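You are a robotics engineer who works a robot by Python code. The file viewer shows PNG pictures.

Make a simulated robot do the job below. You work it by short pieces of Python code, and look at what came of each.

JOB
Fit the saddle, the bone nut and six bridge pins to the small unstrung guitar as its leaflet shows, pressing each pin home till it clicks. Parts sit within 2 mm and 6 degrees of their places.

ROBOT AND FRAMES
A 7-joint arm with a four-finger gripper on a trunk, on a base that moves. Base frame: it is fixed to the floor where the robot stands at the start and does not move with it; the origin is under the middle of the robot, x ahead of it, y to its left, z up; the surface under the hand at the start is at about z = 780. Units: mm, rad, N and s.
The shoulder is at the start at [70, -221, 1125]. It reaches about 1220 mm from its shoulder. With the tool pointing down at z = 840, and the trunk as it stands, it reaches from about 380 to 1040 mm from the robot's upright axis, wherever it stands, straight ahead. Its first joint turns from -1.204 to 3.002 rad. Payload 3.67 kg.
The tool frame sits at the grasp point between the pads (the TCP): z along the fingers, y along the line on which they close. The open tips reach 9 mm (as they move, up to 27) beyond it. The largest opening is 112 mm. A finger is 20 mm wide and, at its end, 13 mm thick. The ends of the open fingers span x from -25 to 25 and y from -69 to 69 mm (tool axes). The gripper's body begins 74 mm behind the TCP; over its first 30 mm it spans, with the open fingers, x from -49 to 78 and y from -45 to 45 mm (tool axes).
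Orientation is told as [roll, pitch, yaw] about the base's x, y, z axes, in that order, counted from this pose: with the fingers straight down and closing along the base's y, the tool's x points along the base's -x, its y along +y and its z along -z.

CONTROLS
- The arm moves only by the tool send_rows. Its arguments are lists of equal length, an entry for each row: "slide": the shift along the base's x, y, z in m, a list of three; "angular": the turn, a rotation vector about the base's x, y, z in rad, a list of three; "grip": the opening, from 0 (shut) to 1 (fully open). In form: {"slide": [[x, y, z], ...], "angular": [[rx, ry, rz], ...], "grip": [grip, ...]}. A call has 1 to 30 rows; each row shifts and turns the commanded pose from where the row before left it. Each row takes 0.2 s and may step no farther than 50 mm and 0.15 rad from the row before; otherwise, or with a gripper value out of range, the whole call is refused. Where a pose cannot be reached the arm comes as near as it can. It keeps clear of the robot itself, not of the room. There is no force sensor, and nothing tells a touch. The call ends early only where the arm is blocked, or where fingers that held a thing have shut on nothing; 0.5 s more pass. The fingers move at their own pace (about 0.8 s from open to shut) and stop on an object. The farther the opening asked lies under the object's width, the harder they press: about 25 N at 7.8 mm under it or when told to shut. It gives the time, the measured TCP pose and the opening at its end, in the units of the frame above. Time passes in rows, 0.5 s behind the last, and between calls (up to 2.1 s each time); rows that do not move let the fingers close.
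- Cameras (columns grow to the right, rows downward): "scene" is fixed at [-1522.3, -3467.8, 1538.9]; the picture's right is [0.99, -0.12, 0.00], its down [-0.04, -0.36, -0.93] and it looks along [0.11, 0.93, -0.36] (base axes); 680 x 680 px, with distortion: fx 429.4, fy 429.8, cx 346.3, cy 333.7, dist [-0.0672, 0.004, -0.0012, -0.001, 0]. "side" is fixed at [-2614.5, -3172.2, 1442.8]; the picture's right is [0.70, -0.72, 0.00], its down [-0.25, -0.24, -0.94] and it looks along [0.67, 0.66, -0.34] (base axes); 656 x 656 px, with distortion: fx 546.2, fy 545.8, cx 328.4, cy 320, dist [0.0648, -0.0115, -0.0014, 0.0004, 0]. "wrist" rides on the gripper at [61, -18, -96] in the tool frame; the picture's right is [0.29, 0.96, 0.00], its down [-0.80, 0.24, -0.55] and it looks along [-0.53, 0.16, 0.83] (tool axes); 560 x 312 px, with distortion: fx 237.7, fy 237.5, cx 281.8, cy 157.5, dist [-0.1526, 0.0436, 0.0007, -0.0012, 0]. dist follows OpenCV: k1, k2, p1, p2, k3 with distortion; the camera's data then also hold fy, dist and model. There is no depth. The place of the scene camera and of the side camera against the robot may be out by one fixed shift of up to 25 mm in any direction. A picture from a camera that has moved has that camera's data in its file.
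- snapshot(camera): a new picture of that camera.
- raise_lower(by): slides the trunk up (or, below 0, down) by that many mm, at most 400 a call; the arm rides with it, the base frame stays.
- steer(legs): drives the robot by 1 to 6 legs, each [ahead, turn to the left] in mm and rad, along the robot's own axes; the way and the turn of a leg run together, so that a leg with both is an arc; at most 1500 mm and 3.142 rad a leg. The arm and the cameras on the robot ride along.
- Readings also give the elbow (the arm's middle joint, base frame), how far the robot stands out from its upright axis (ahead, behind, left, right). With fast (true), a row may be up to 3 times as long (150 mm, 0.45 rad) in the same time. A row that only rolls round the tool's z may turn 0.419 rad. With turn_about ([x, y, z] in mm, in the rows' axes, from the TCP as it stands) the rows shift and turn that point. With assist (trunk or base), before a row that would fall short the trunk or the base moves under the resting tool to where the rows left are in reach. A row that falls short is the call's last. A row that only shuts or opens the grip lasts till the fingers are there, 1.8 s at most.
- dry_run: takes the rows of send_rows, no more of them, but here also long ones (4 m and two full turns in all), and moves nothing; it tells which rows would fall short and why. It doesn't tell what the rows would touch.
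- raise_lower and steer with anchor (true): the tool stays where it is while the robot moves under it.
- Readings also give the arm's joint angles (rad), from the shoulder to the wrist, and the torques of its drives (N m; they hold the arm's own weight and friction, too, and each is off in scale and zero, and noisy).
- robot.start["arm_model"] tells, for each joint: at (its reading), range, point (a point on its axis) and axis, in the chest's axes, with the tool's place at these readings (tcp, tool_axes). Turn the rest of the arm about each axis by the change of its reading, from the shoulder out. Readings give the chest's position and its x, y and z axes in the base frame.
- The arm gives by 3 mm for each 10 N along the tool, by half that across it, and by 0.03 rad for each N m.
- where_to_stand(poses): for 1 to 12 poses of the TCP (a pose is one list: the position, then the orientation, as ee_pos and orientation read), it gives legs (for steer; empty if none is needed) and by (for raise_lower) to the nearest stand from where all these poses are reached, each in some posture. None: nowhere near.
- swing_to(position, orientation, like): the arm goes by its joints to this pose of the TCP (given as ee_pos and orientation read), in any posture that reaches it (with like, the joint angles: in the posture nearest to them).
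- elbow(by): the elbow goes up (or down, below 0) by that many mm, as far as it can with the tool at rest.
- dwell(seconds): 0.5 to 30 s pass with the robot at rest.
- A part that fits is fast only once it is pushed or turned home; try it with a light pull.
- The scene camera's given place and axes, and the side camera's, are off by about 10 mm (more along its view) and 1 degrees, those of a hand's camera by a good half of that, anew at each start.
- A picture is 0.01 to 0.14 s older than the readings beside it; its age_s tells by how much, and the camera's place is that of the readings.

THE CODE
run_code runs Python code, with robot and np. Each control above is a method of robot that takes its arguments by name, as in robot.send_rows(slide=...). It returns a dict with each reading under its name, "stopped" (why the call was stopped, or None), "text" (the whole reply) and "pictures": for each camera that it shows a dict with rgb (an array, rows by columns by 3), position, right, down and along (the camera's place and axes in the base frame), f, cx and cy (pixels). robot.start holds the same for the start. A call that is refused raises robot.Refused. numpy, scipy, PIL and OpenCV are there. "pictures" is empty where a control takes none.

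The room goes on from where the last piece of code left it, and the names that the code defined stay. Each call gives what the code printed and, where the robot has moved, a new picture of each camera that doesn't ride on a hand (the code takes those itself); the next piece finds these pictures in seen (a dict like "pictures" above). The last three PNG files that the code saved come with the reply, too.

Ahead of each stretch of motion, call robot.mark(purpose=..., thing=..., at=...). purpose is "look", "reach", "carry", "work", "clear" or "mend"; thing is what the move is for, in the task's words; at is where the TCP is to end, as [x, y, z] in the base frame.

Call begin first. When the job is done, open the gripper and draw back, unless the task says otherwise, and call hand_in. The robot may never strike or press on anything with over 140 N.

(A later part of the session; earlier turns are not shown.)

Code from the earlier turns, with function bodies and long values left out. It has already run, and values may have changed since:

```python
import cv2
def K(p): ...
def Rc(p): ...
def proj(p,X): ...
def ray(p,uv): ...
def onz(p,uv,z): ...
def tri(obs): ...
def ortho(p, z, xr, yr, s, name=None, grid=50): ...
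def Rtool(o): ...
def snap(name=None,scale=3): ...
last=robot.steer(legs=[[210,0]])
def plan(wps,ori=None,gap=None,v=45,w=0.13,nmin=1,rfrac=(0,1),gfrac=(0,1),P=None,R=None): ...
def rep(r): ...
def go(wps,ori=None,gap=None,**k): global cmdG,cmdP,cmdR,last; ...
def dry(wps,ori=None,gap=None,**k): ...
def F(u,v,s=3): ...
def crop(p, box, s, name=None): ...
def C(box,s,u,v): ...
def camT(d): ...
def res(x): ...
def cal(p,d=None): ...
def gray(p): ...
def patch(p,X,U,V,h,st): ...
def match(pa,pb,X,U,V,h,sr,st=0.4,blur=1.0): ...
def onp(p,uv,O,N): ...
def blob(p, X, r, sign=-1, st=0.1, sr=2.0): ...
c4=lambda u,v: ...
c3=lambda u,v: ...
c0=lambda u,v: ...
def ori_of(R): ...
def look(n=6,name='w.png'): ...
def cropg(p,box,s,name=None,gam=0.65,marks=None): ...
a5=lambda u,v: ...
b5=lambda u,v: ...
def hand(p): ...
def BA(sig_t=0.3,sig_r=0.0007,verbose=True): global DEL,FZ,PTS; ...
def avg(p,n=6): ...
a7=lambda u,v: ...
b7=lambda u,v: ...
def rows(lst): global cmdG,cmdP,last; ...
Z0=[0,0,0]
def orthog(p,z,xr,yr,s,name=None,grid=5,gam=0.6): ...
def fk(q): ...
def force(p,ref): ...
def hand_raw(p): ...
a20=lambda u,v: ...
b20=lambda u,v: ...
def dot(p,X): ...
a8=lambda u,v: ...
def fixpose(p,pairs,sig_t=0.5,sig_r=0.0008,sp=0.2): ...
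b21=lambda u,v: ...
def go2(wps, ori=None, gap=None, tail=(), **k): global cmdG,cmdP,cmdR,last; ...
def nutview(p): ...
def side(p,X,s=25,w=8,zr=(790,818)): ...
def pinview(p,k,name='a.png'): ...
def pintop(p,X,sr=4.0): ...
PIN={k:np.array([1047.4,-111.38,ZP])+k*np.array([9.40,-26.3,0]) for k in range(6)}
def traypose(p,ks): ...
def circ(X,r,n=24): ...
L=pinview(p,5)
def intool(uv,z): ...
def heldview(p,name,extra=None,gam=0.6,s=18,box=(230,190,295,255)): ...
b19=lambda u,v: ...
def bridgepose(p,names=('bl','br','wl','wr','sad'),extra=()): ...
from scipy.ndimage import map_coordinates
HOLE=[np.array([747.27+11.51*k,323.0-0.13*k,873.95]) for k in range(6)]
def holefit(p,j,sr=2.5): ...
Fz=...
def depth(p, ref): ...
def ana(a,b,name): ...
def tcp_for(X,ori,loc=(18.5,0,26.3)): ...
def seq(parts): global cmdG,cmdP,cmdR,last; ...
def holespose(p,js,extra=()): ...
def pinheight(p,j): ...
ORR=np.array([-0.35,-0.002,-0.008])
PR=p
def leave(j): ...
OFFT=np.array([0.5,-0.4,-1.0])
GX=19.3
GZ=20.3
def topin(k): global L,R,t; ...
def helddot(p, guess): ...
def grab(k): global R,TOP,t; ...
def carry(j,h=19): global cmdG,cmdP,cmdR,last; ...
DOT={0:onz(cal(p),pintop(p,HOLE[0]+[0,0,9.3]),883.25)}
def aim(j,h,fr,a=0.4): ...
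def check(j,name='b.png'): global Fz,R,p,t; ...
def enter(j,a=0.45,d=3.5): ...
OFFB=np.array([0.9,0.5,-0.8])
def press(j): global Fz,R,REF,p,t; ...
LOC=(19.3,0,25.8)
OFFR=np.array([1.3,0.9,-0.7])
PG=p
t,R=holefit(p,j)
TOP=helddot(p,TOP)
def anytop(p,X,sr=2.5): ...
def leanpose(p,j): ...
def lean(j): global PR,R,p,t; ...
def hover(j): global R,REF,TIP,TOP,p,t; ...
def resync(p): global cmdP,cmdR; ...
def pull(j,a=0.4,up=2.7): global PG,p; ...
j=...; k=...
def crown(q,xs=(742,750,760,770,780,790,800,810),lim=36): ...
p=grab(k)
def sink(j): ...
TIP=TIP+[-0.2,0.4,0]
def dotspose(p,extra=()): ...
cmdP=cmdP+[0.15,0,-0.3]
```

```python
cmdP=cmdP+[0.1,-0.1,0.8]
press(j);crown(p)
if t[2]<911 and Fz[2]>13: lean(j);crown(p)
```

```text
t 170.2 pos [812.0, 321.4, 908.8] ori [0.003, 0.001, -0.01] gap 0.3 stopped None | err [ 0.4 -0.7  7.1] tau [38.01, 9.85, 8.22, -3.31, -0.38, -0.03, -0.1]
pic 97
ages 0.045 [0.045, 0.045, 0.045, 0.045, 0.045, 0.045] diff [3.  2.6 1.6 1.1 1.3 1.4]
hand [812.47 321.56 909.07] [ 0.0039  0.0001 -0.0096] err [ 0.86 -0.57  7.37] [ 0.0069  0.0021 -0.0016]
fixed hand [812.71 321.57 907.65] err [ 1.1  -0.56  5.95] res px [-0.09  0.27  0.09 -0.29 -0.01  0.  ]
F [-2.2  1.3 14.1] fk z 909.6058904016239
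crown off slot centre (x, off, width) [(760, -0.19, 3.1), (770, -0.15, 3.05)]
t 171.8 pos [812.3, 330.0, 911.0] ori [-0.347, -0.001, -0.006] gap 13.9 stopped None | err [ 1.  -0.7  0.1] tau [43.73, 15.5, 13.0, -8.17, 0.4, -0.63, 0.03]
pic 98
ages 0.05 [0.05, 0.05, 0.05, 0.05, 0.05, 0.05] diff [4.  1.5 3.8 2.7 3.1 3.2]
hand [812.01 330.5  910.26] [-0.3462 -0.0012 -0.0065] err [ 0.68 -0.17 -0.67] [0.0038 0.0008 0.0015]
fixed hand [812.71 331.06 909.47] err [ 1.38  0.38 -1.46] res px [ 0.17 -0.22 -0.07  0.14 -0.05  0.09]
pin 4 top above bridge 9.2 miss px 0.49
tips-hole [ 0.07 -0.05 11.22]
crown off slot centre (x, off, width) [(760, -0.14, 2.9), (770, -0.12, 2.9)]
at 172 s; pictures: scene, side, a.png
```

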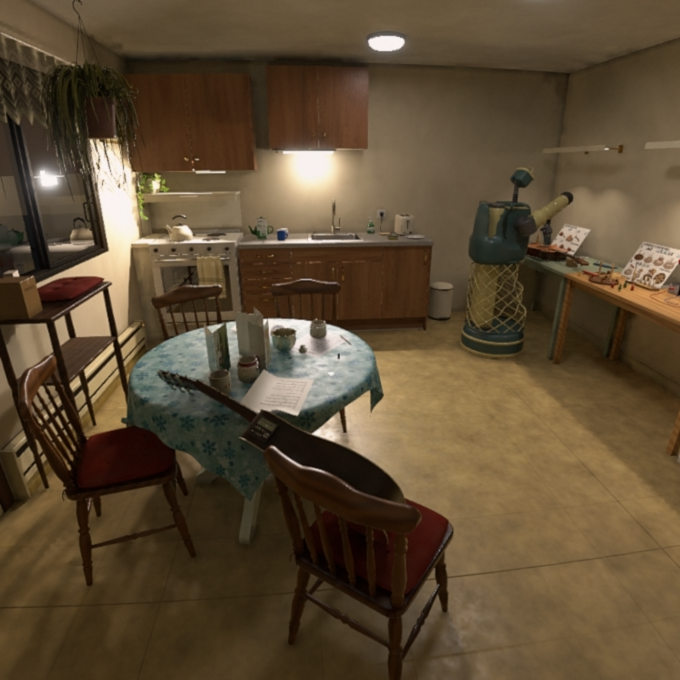

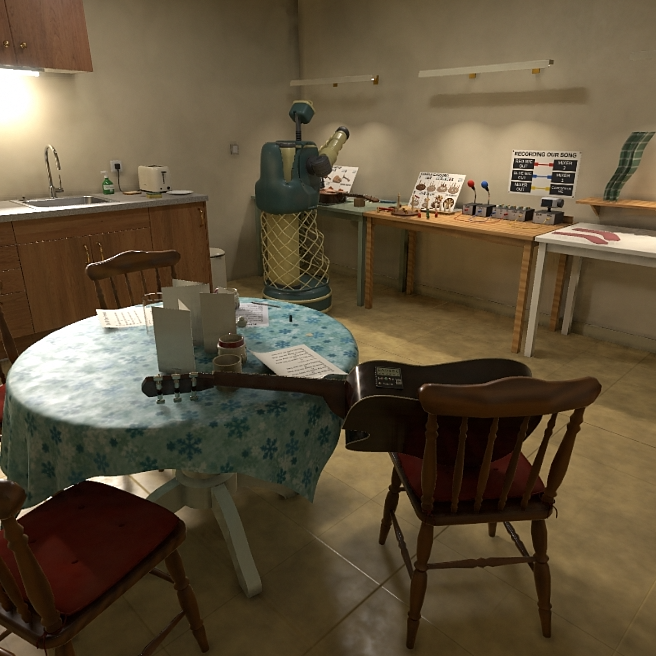

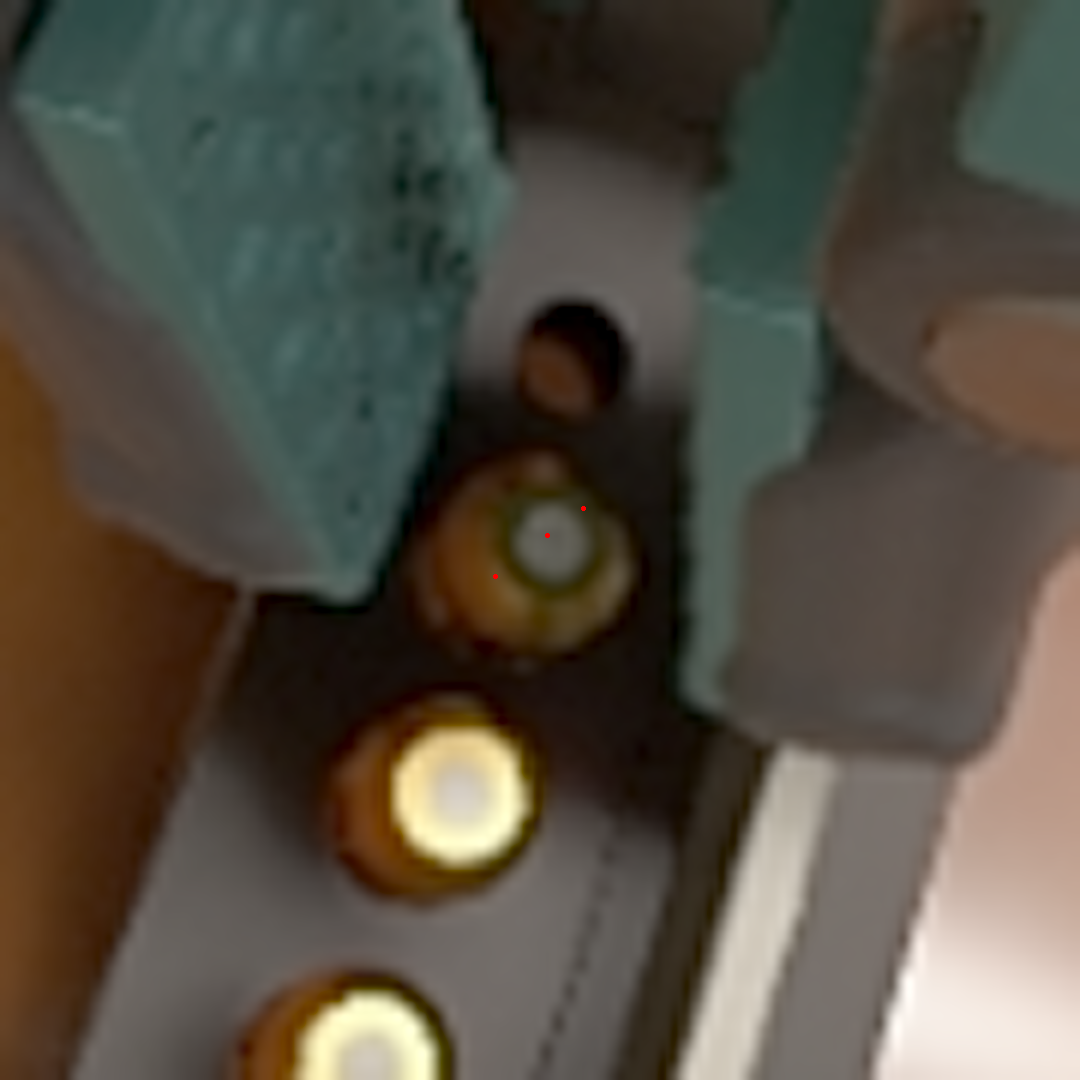

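```python
def pull(j,a=0.4,up=2.7):
    global p,PG
    TG=tcp_for(HOLE[j]+[0,0.6,5.2],ORR,LOC);e=OFFR+a*((t-cmdP)-OFFR);e[2]=OFFR[2]
    robot.mark(purpose="work",thing="bridge pin",at=TG.round().tolist())
    seq([(TG-e,None,None,(.5,.3,.2)),(None,None,None,(1,)),(None,None,3,(.5,.5))])
    p=look(name=None);print('F',np.round(force(p,PR),1));PG=p
    if last['stopped']: resync(p)
    cropg(p,(215,175,305,265),8,'a.png',gam=0.6)
    if last['finger_gap']>6:
        rows([([0,0,up],None)])
        p=look(name=None);print('F',np.round(force(p,PR),1),'dF',np.round(force(p,PG),1))
        if last['stopped']: resync(p)
        cropg(p,(215,175,305,265),8,'b.png',gam=0.6)
pull(j)
```

```text
t 173.4 pos [812.3, 331.2, 903.6] ori [-0.347, 0.0, -0.006] gap 8.3 stopped None | err [ 1.   0.1 -0.5] tau [42.36, 13.36, 13.22, -6.34, 0.55, -0.46, -0.16]
pic 99
ages 0.022 [0.022, 0.022, 0.022, 0.022, 0.022, 0.022] diff [1.7 3.1 1.1 1.9 1.1 1.5]
hand [812.28 331.11 903.89] [-0.3477 -0.0001 -0.005 ] err [ 0.98  0.03 -0.23] [0.0023 0.0019 0.003 ]
F [ 2.  -0.3  2.4]
t 174.3 pos [811.8, 332.8, 908.0] ori [-0.346, -0.008, -0.008] gap 3.2 stopped None | err [0.5 1.7 1.2] tau [41.5, 13.66, 13.08, -5.49, 0.54, -0.5, -0.05]
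pic 100
ages 0.041 [0.041, 0.041, 0.041, 0.041, 0.041, 0.041] diff [4.8 3.5 7.6 2.  1.9 2.3]
hand [811.42 332.96 907.57] [-0.3461 -0.0074 -0.0077] err [0.12 1.88 0.75] [ 0.0039 -0.0054  0.0003]
F [2.4 0.5 3.7] dF [0.4 0.9 1.2]
at 174 s; pictures: scene, side, a.png, b.png
```

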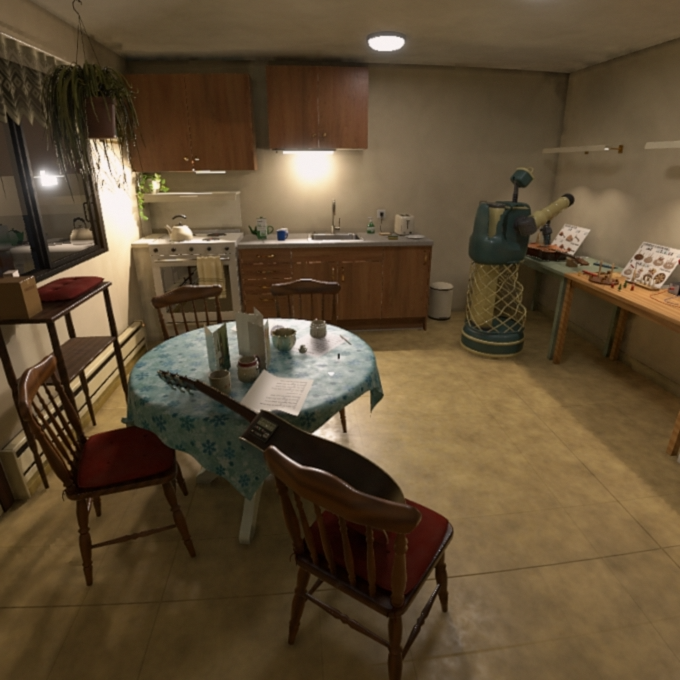

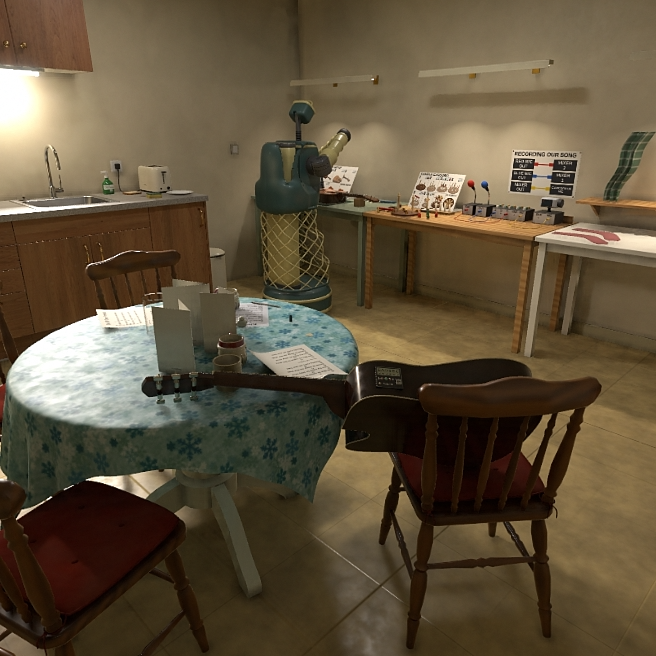

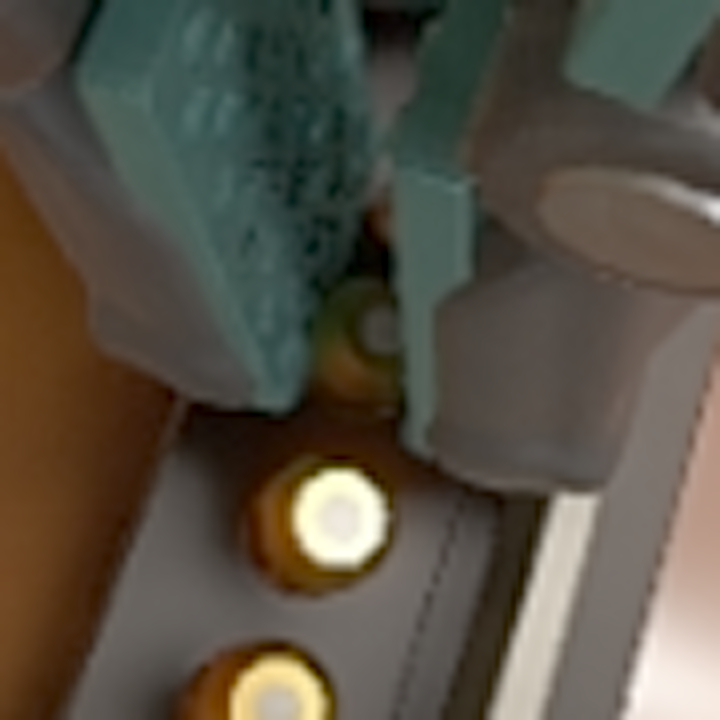

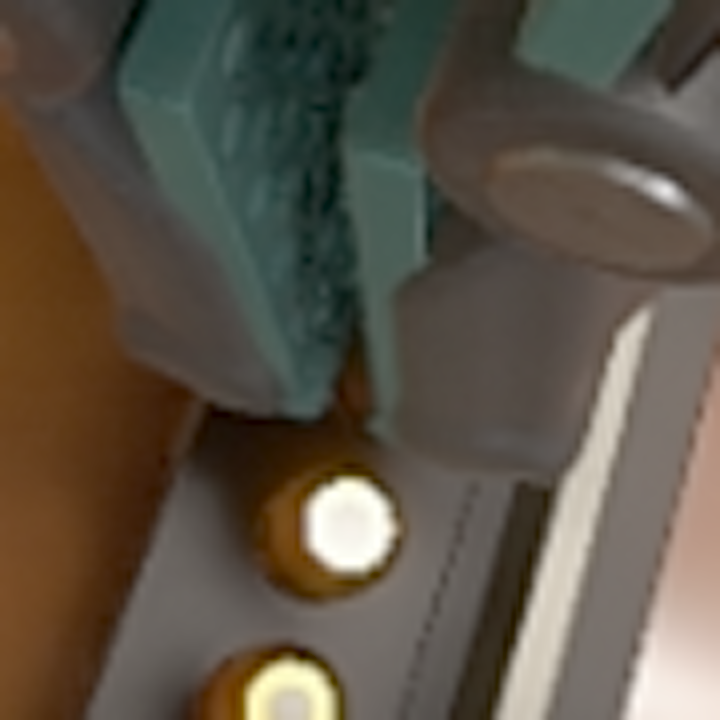

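```python
def pinheight(p,j):
    uv=anytop(p,HOLE[j]+[0,0,10],sr=2.5);q=cal(p)
    zs=np.arange(4,22,0.1);d=[np.linalg.norm(proj(q,HOLE[j]+[0,0,z])-uv) for z in zs]
    print('pin',j,'top above bridge',round(zs[np.argmin(d)],1),'miss px',round(min(d),2));return uv
p=leave(j);crown(p)
uv=pintop(p,HOLE[j]+[0,0,10],sr=2.5)
if np.linalg.norm(uv-proj(cal(p),HOLE[j]+[0,0,9.3]))<1.0:
    k=0;j=5
    p=topin(k)
```

```text
t 175.8 pos [811.5, 335.4, 929.0] ori [-0.345, -0.008, -0.008] gap 18.4 stopped None | err [0.2 0.3 0.2] tau [44.14, 14.12, 14.11, -7.18, 0.55, -0.81, -0.05]
pic 101
ages 0.046 [0.046, 0.046, 0.046, 0.046, 0.046, 0.046] diff [3.5 1.3 2.  1.2 1.9 1.1]
hand [811.48 335.12 929.37] [-0.3456 -0.0074 -0.0067] err [0.18 0.04 0.54] [ 0.0044 -0.0054  0.0013]
fixed hand [811.21 335.79 929.16] err [-0.09  0.71  0.33] res px [ 0.04 -0.  ]
pin 1 top above bridge 10.6 miss px 1.45
pin 2 top above bridge 9.5 miss px 0.31
pin 3 top above bridge 9.5 miss px 0.17
pin 4 top above bridge 9.4 miss px 0.36
crown off slot centre (x, off, width) [(760, -0.24, 2.9), (770, -0.25, 2.95)]
t 179.6 pos [1066.5, -118.4, 848.4] ori [0.001, -0.006, -0.3] gap 18.4 stopped None | err [ 1.2 -1.7  1.9] tau [52.64, -0.46, 16.66, -5.02, 0.37, 0.07, 0.0]
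pic 102
ages 0.025 [0.025, 0.025, 0.025, 0.025, 0.025, 0.025] diff [1.1 1.8 4.1 1.1 2.9 2.1]
hand [1066.05 -117.63  847.53] [ 0.0005 -0.0053 -0.2992] err [ 0.71 -0.94  1.03] [-0.0005 -0.0063  0.0008]
fixed hand [1065.93 -117.75  847.49] err [ 0.59 -1.07  0.99] res px [-0. -0.]
pin top seen [1047.44 -111.35  813.5 ] in tool [19.74  0.66 33.89]
at 180 s; pictures: scene, side, a.png, b.png
```

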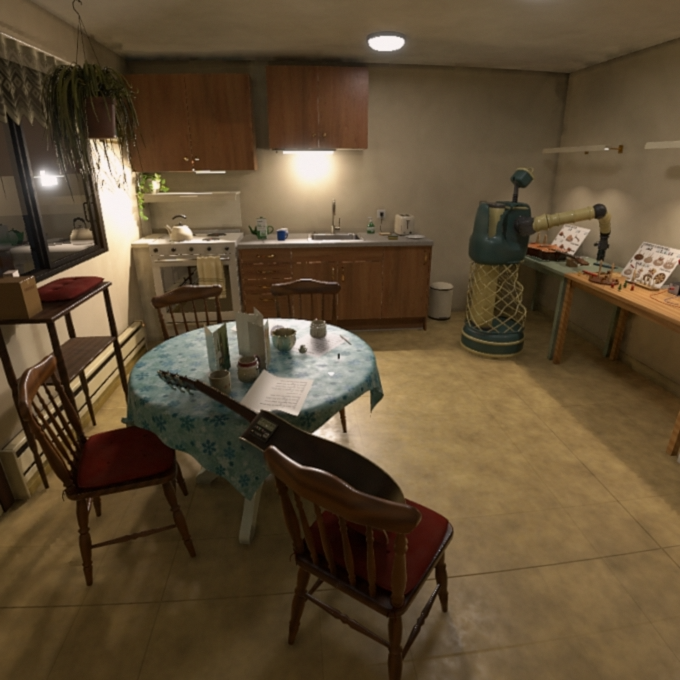

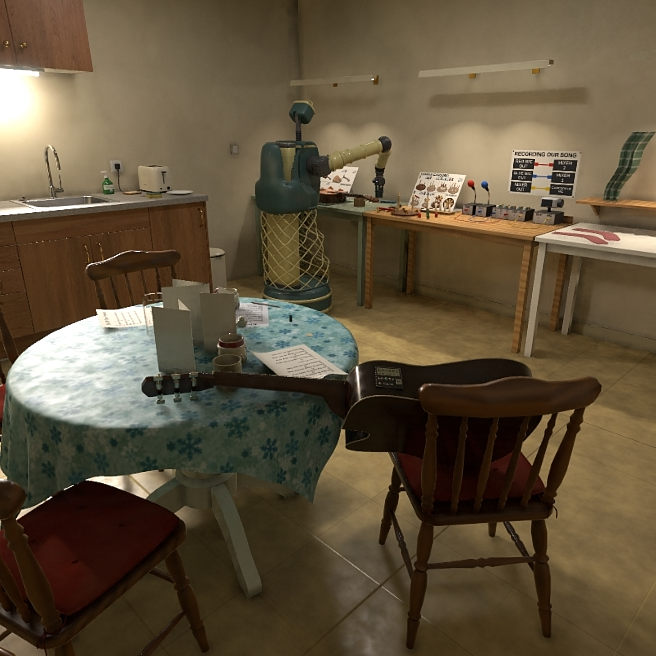

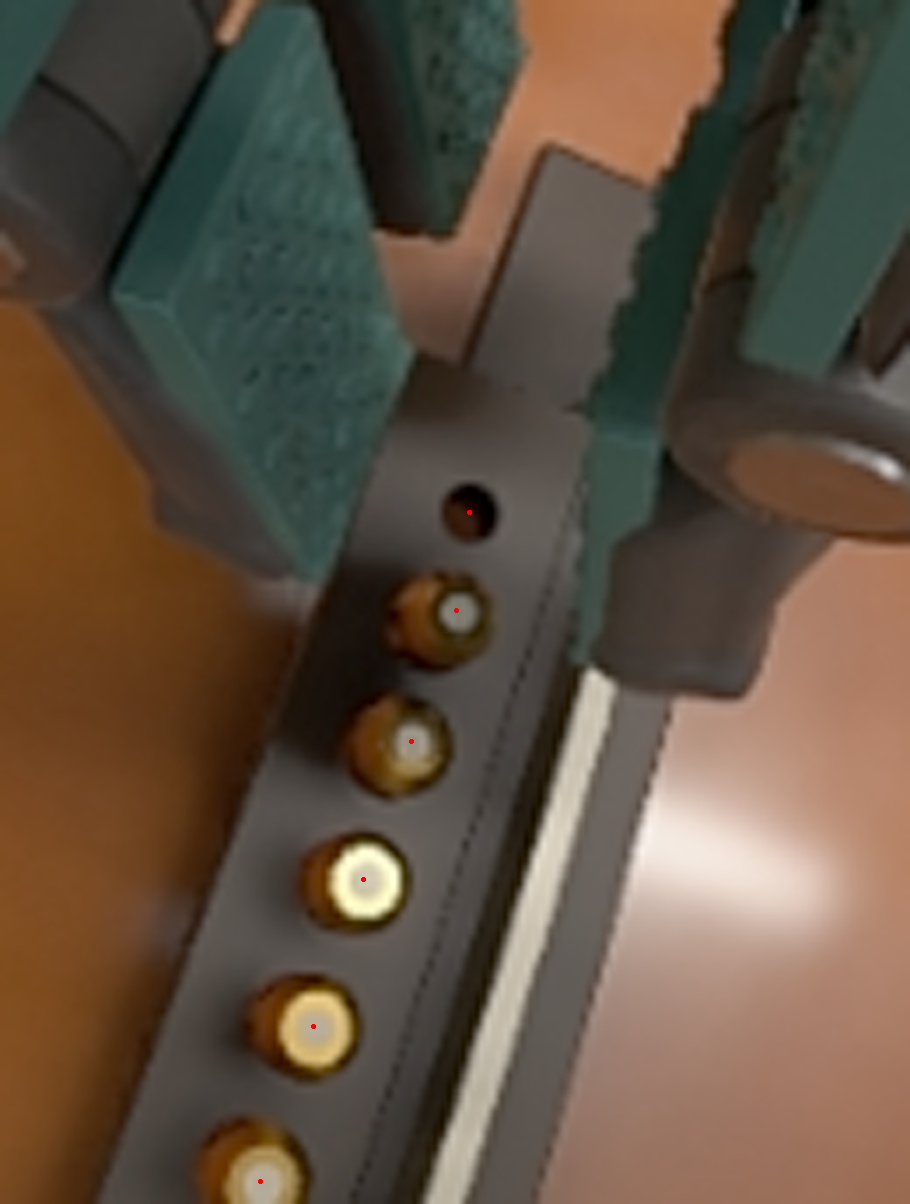

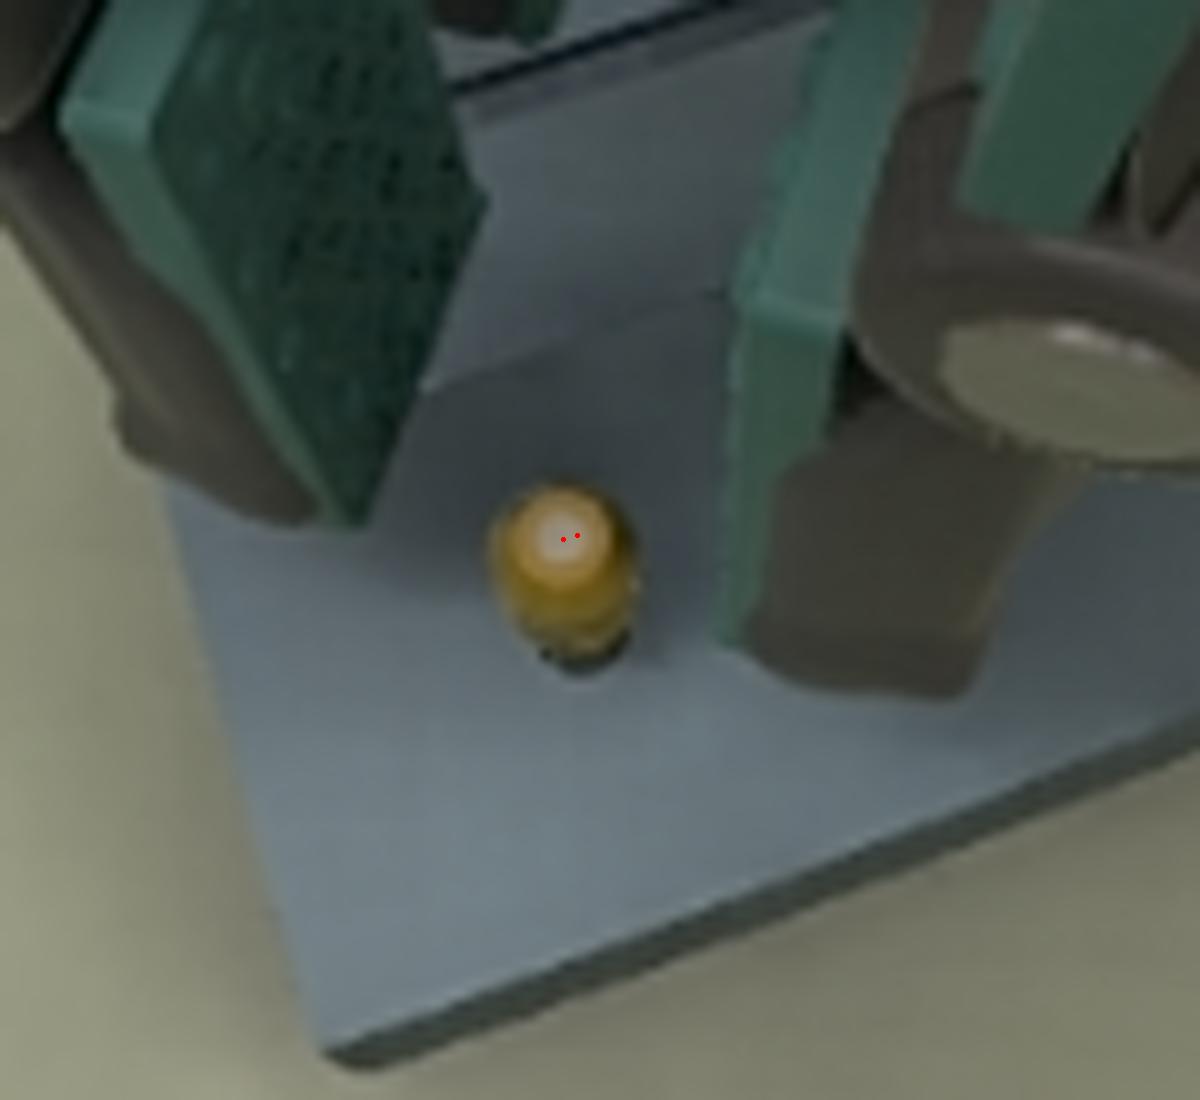

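```python
e=OFFT+0.55*((t-cmdP)-OFFT);TT=t+R@(L-[GX,0,GZ])
seq([(TT-e,None,None,(.3,.35,.25,.1))])
p=look(name=None);t,R=hand(p);zz=0.5*(t[2]+last['ee_pos'][2]);print('z',zz,'want',TT[2])
dz=TT[2]-zz
if abs(dz)>0.8: rows([([0,0,dz*0.9],None),(Z0,None),(Z0,0),(Z0,0)])
else: rows([(Z0,0),(Z0,0)])
p=look(name=None);t,R=hand(p);t=t-[0.3,0,0.2]
TOP=R.T@(PIN[k]-t);print('top by pose',TOP);TOP[1]=0;TOP=helddot(p,TOP);print('top by dot',TOP)
heldview(p,'a.png',s=10)
if 7.5<last['finger_gap']<8.8 and abs(TOP[0]-GX)<1.2 and -1.6<TOP[2]-GZ<0.9: hover(j);crown(p)
```

```text
t 180.7 pos [1067.6, -116.8, 833.4] ori [0.001, -0.006, -0.3] gap 18.4 stopped None | err [ 2.4 -0.6 -0.4] tau [54.38, -0.54, 16.67, -4.58, 0.52, -0.01, -0.07]
pic 103
ages 0.045 [0.045, 0.045, 0.045, 0.045, 0.045, 0.045] diff [2.1 2.3 1.3 3.9 3.6 3. ]
hand [1066.25 -116.61  832.85] [-0.0002 -0.0049 -0.2982] err [ 1.03 -0.37 -0.96] [-0.0012 -0.0059  0.0018]
z 833.1249565317378 want 833.9008571291732
t 181.5 pos [1067.8, -116.6, 834.1] ori [0.001, -0.006, -0.3] gap 8.2 stopped None | err [ 2.6 -0.4  0.3] tau [53.15, -1.25, 16.32, -4.45, 0.56, -0.04, -0.1]
pic 104
ages 0.048 [0.048, 0.048, 0.048, 0.048, 0.048, 0.048] diff [2.4 2.  1.3 2.8 1.1 1.3]
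hand [1067.04 -116.6   833.56] [ 0.0002 -0.0058 -0.2981] err [ 1.82 -0.36 -0.25] [-0.0008 -0.0068  0.0019]
top by pose [20.13079645 -0.69250056 19.74326297]
top by dot [19.63079645  0.025      19.74326297]
t 186.2 pos [824.2, 320.6, 943.6] ori [-0.003, -0.004, -0.007] gap 8.2 stopped None | err [ 0.6 -1.2 -0.4] tau [44.41, 11.45, 15.82, -6.68, 0.55, -0.1, -0.17]
pic 105
ages 0.046 [0.046, 0.046, 0.046, 0.046, 0.046, 0.046] diff [1.1 4.5 2.3 1.3 3.1 4.6]
hand [823.84 320.67 943.03] [-0.0034 -0.0039 -0.0068] err [ 0.29 -1.18 -0.96] [-0.0004 -0.0019  0.0012]
hole seen [804.32 321.35 873.95] score 1139
fixed hand [824.28 321.62 943.24] err [ 0.73 -0.23 -0.75] res px [0.01 0.01]
[19.68079645  0.175      19.74326297]
2 [770.225 322.675 883.25 ] [770.38 322.6  883.25]
3 [781.935 322.745 883.25 ] [781.8  322.57 883.25]
4 [793.245 322.415 883.25 ] None
crown off slot centre (x, off, width) [(770, -0.22, 3.0), (780, -0.19, 3.05)]
at 186 s; pictures: scene, side, a.png, b.png
```

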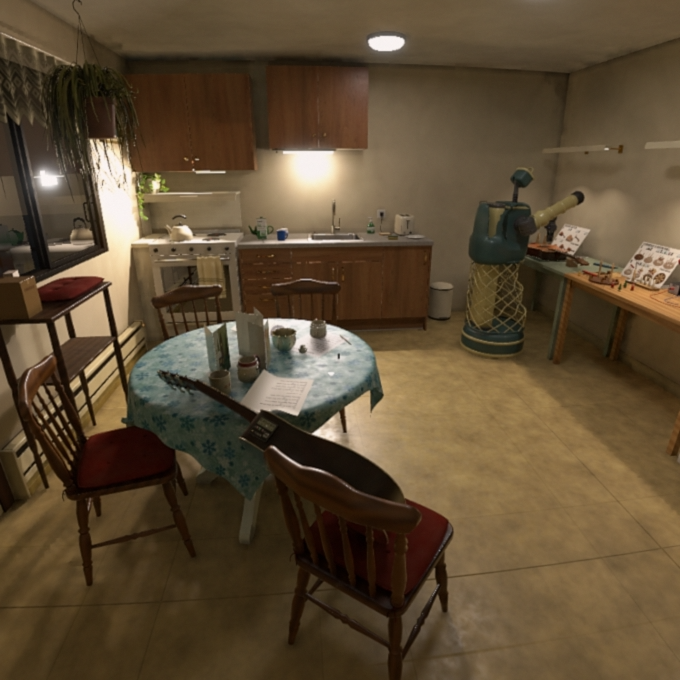

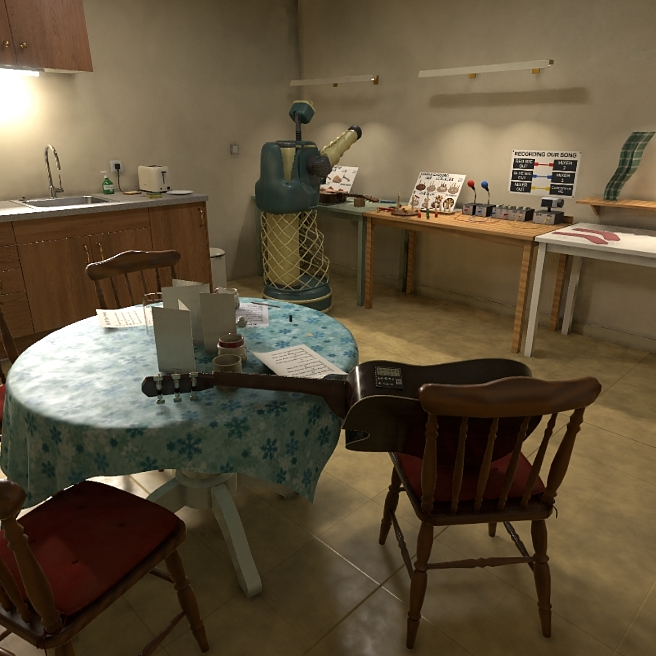

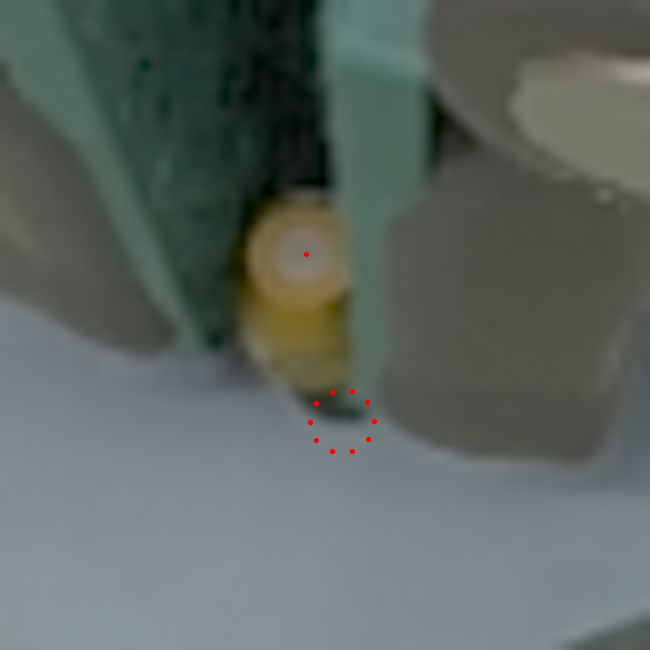

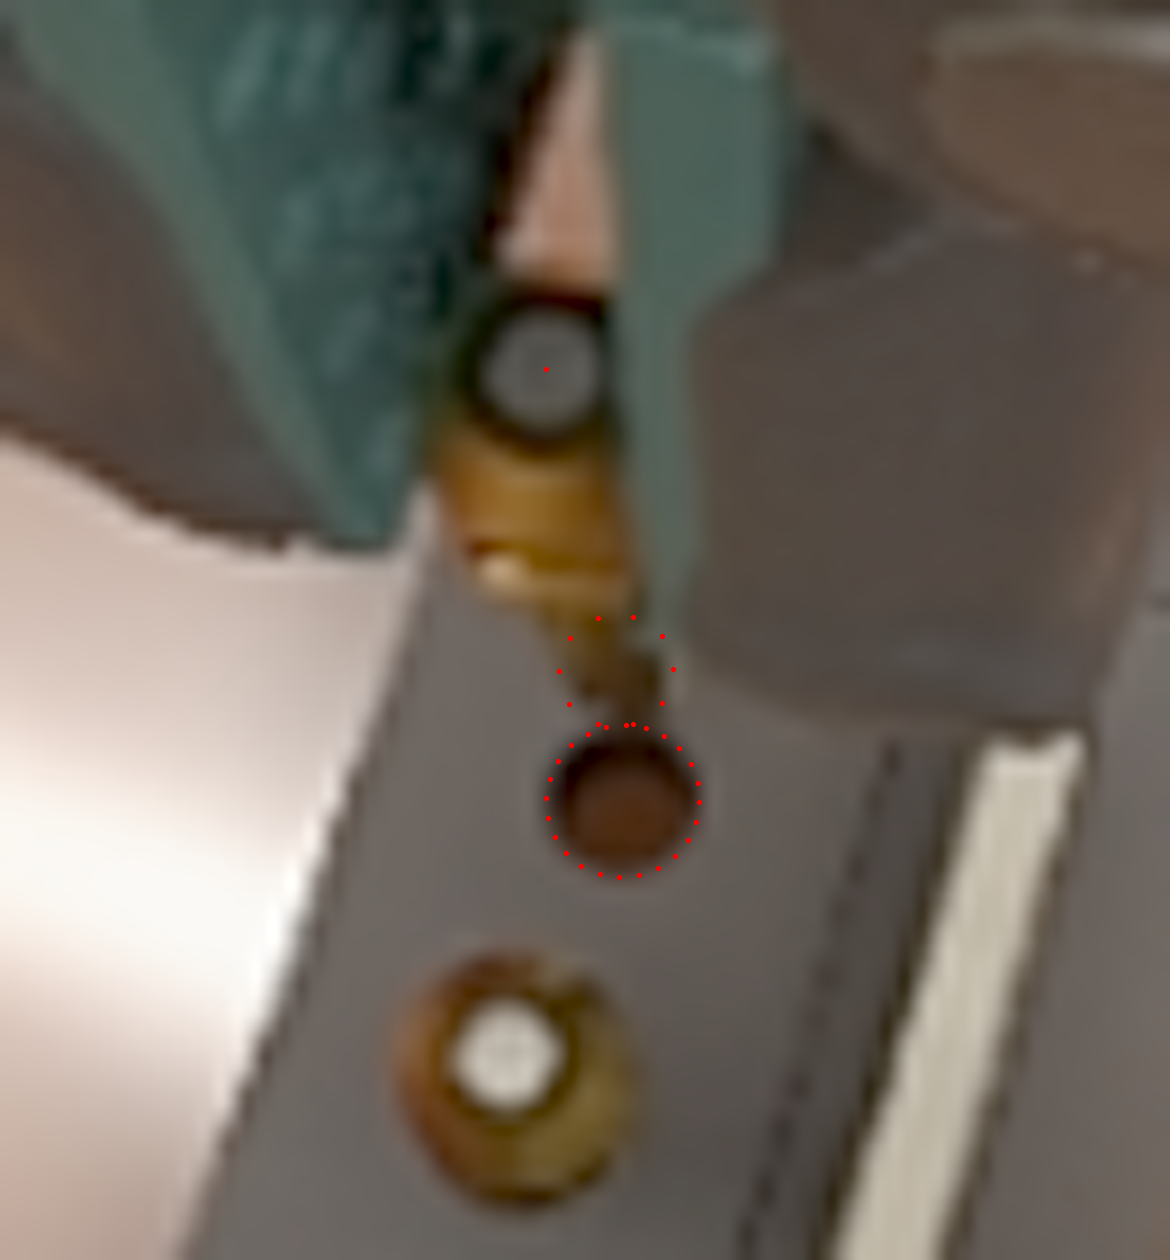

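```python
cmdP=cmdP+[0,-0.35,0.2]
DOT[4]=np.array([793.27,322.35,883.25]);TIP=TIP+[0,-0.05,0]
aim(j,2.2,(.25,.35,.27,.13));check(j)
```

```text
t 187.4 pos [825.9, 321.7, 925.8] ori [-0.003, -0.004, -0.007] gap 8.2 stopped None | err [ 2.4 -0.4 -1.5] tau [44.29, 10.31, 15.37, -6.48, 0.45, 0.05, -0.17]
pic 106
ages 0.033 [0.033, 0.033, 0.033, 0.033, 0.033, 0.033] diff [1.2 1.9 3.6 1.2 3.3 4.6]
hand [824.89 321.44 925.9 ] [-0.0035 -0.0035 -0.0064] err [ 1.42 -0.65 -1.43] [-0.0005 -0.0015  0.0016]
fixed hand [825.11 321.74 924.91] err [ 1.64 -0.35 -2.42] res px [ 0.08  0.34  0.1  -0.32 -0.18 -0.03]
F [-0.1 -0.8  1.2] tip-hole [ 0.79 -0.7   0.65]
at 187 s; pictures: scene, side, b.png
```

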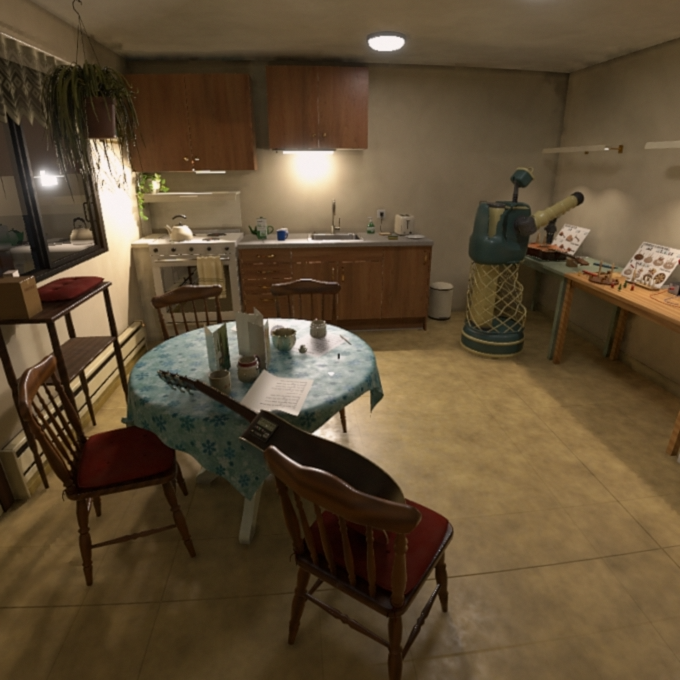

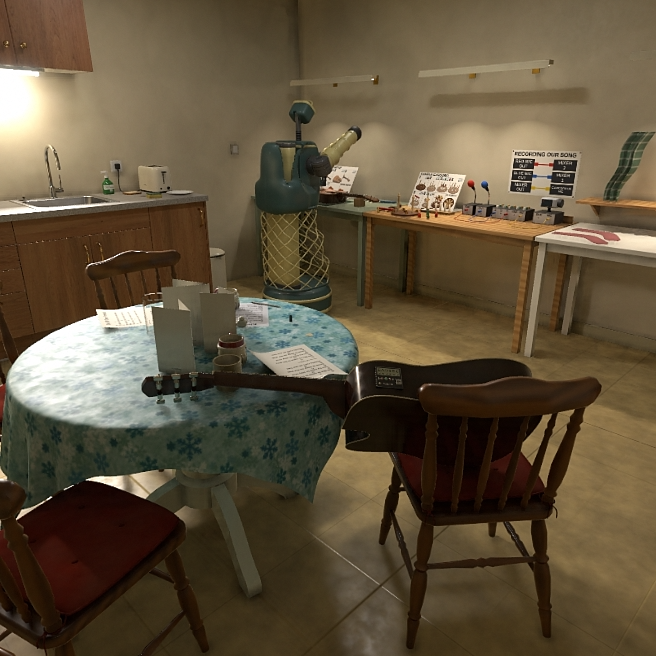

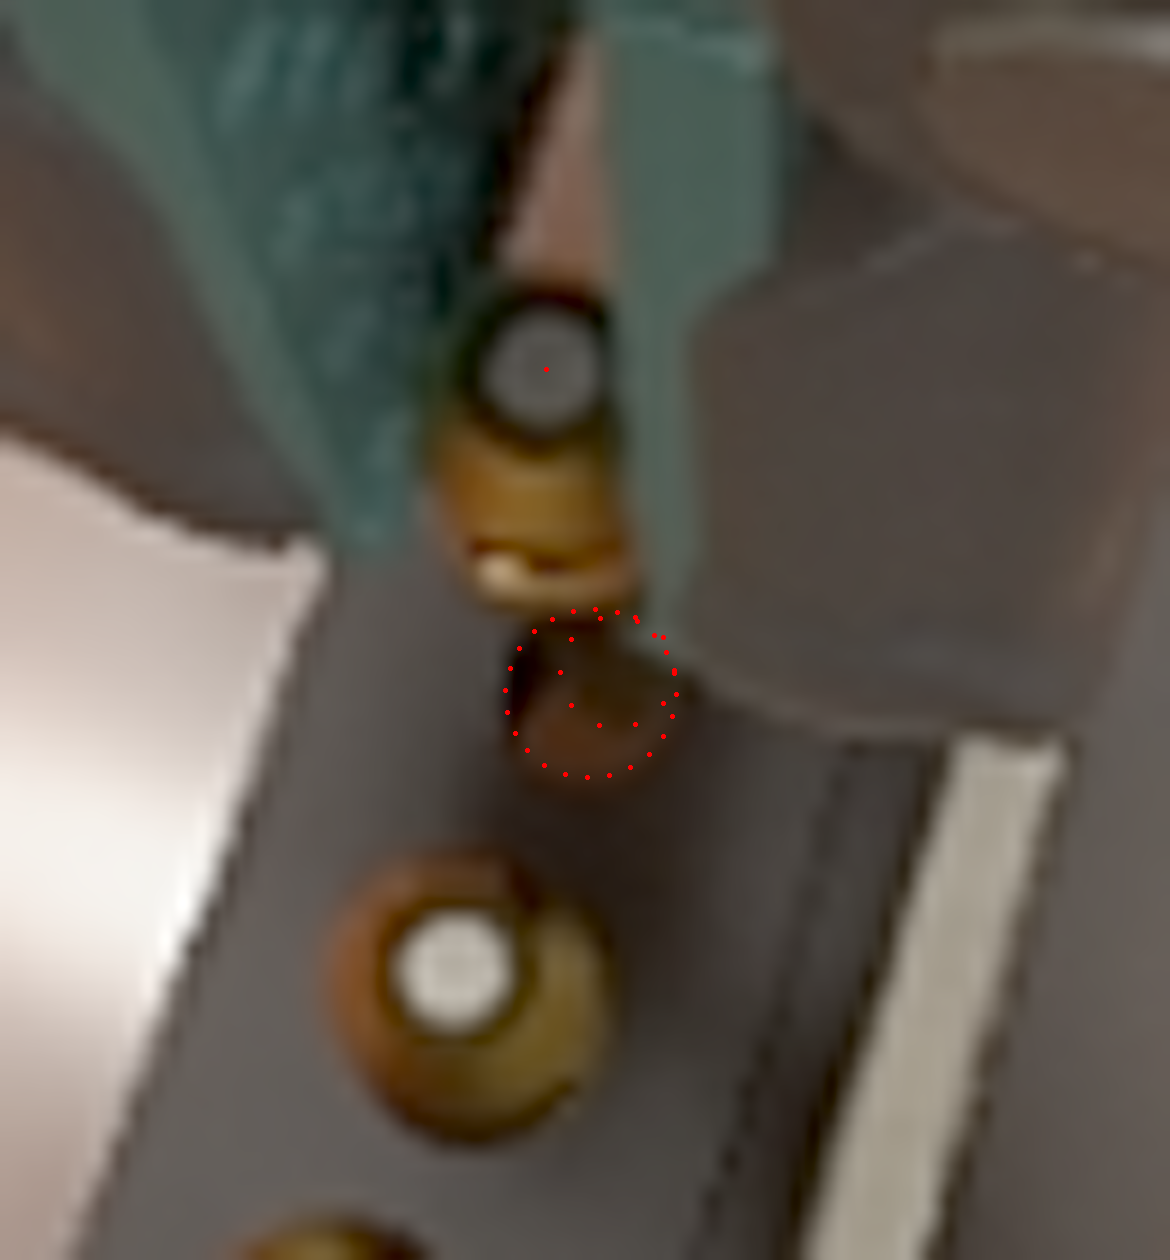

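```python
cmdP=cmdP+[0.25,-0.35,0];t=t+[0,0,0.8]
enter(j,a=0.7);check(j,'a.png')
if Fz[2]<3.5 and (t+R@TIP-HOLE[j])[2]<-2.2:
    sink(j);check(j,None);pinheight(p,j);crown(p)
    cropg(p,(215,175,305,265),12,'b.png',gam=0.6,marks=proj(cal(p),[HOLE[j]+[0,0,z] for z in(0,9.3,15)]))
```

```text
t 188.6 pos [825.2, 323.7, 921.1] ori [-0.003, -0.004, -0.007] gap 8.2 stopped None | err [ 2.1  1.4 -1. ] tau [46.14, 11.87, 15.99, -6.11, 0.46, -0.06, -0.02]
pic 107
ages 0.037 [0.037, 0.037, 0.037, 0.037, 0.037, 0.037] diff [4.7 6.8 1.5 4.1 3.3 7.9]
hand [823.96 323.4  921.45] [-0.0028 -0.0041 -0.0064] err [ 0.87  1.11 -0.68] [ 0.0002 -0.0021  0.0016]
fixed hand [823.65 323.5  920.13] err [ 0.57  1.21 -2.  ] res px [-0.28  0.07  0.14  0.03  0.17 -0.13]
F [ 0.6  0.6 -1.8] tip-hole [-0.64  1.08 -4.14]
t 190.9 pos [824.7, 323.4, 919.4] ori [-0.005, -0.008, -0.006] gap 14.4 stopped None | err [ 1.6  1.4 -2.4] tau [45.56, 11.16, 15.98, -6.38, 0.5, -0.21, -0.09]
pic 108
ages 0.027 [0.027, 0.027, 0.027, 0.027, 0.027, 0.027] diff [2.6 1.3 2.8 2.  2.2 5.9]
hand [824.69 322.78 920.04] [-0.0047 -0.0086 -0.0057] err [ 1.57  0.83 -1.76] [-0.0017 -0.0066  0.0023]
fixed hand [824.58 323.24 919.06] err [ 1.46  1.29 -2.74] res px [ 0.01  0.17  0.09 -0.06 -0.09 -0.13]
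F [ 0.6  0.5 -1.2] tip-hole [ 0.52  0.72 -5.3 ]
pin 5 top above bridge 19.4 miss px 1.45
crown off slot centre (x, off, width) [(770, -0.17, 3.0), (780, -0.14, 3.05)]
at 191 s; pictures: scene, side, a.png, b.png
```

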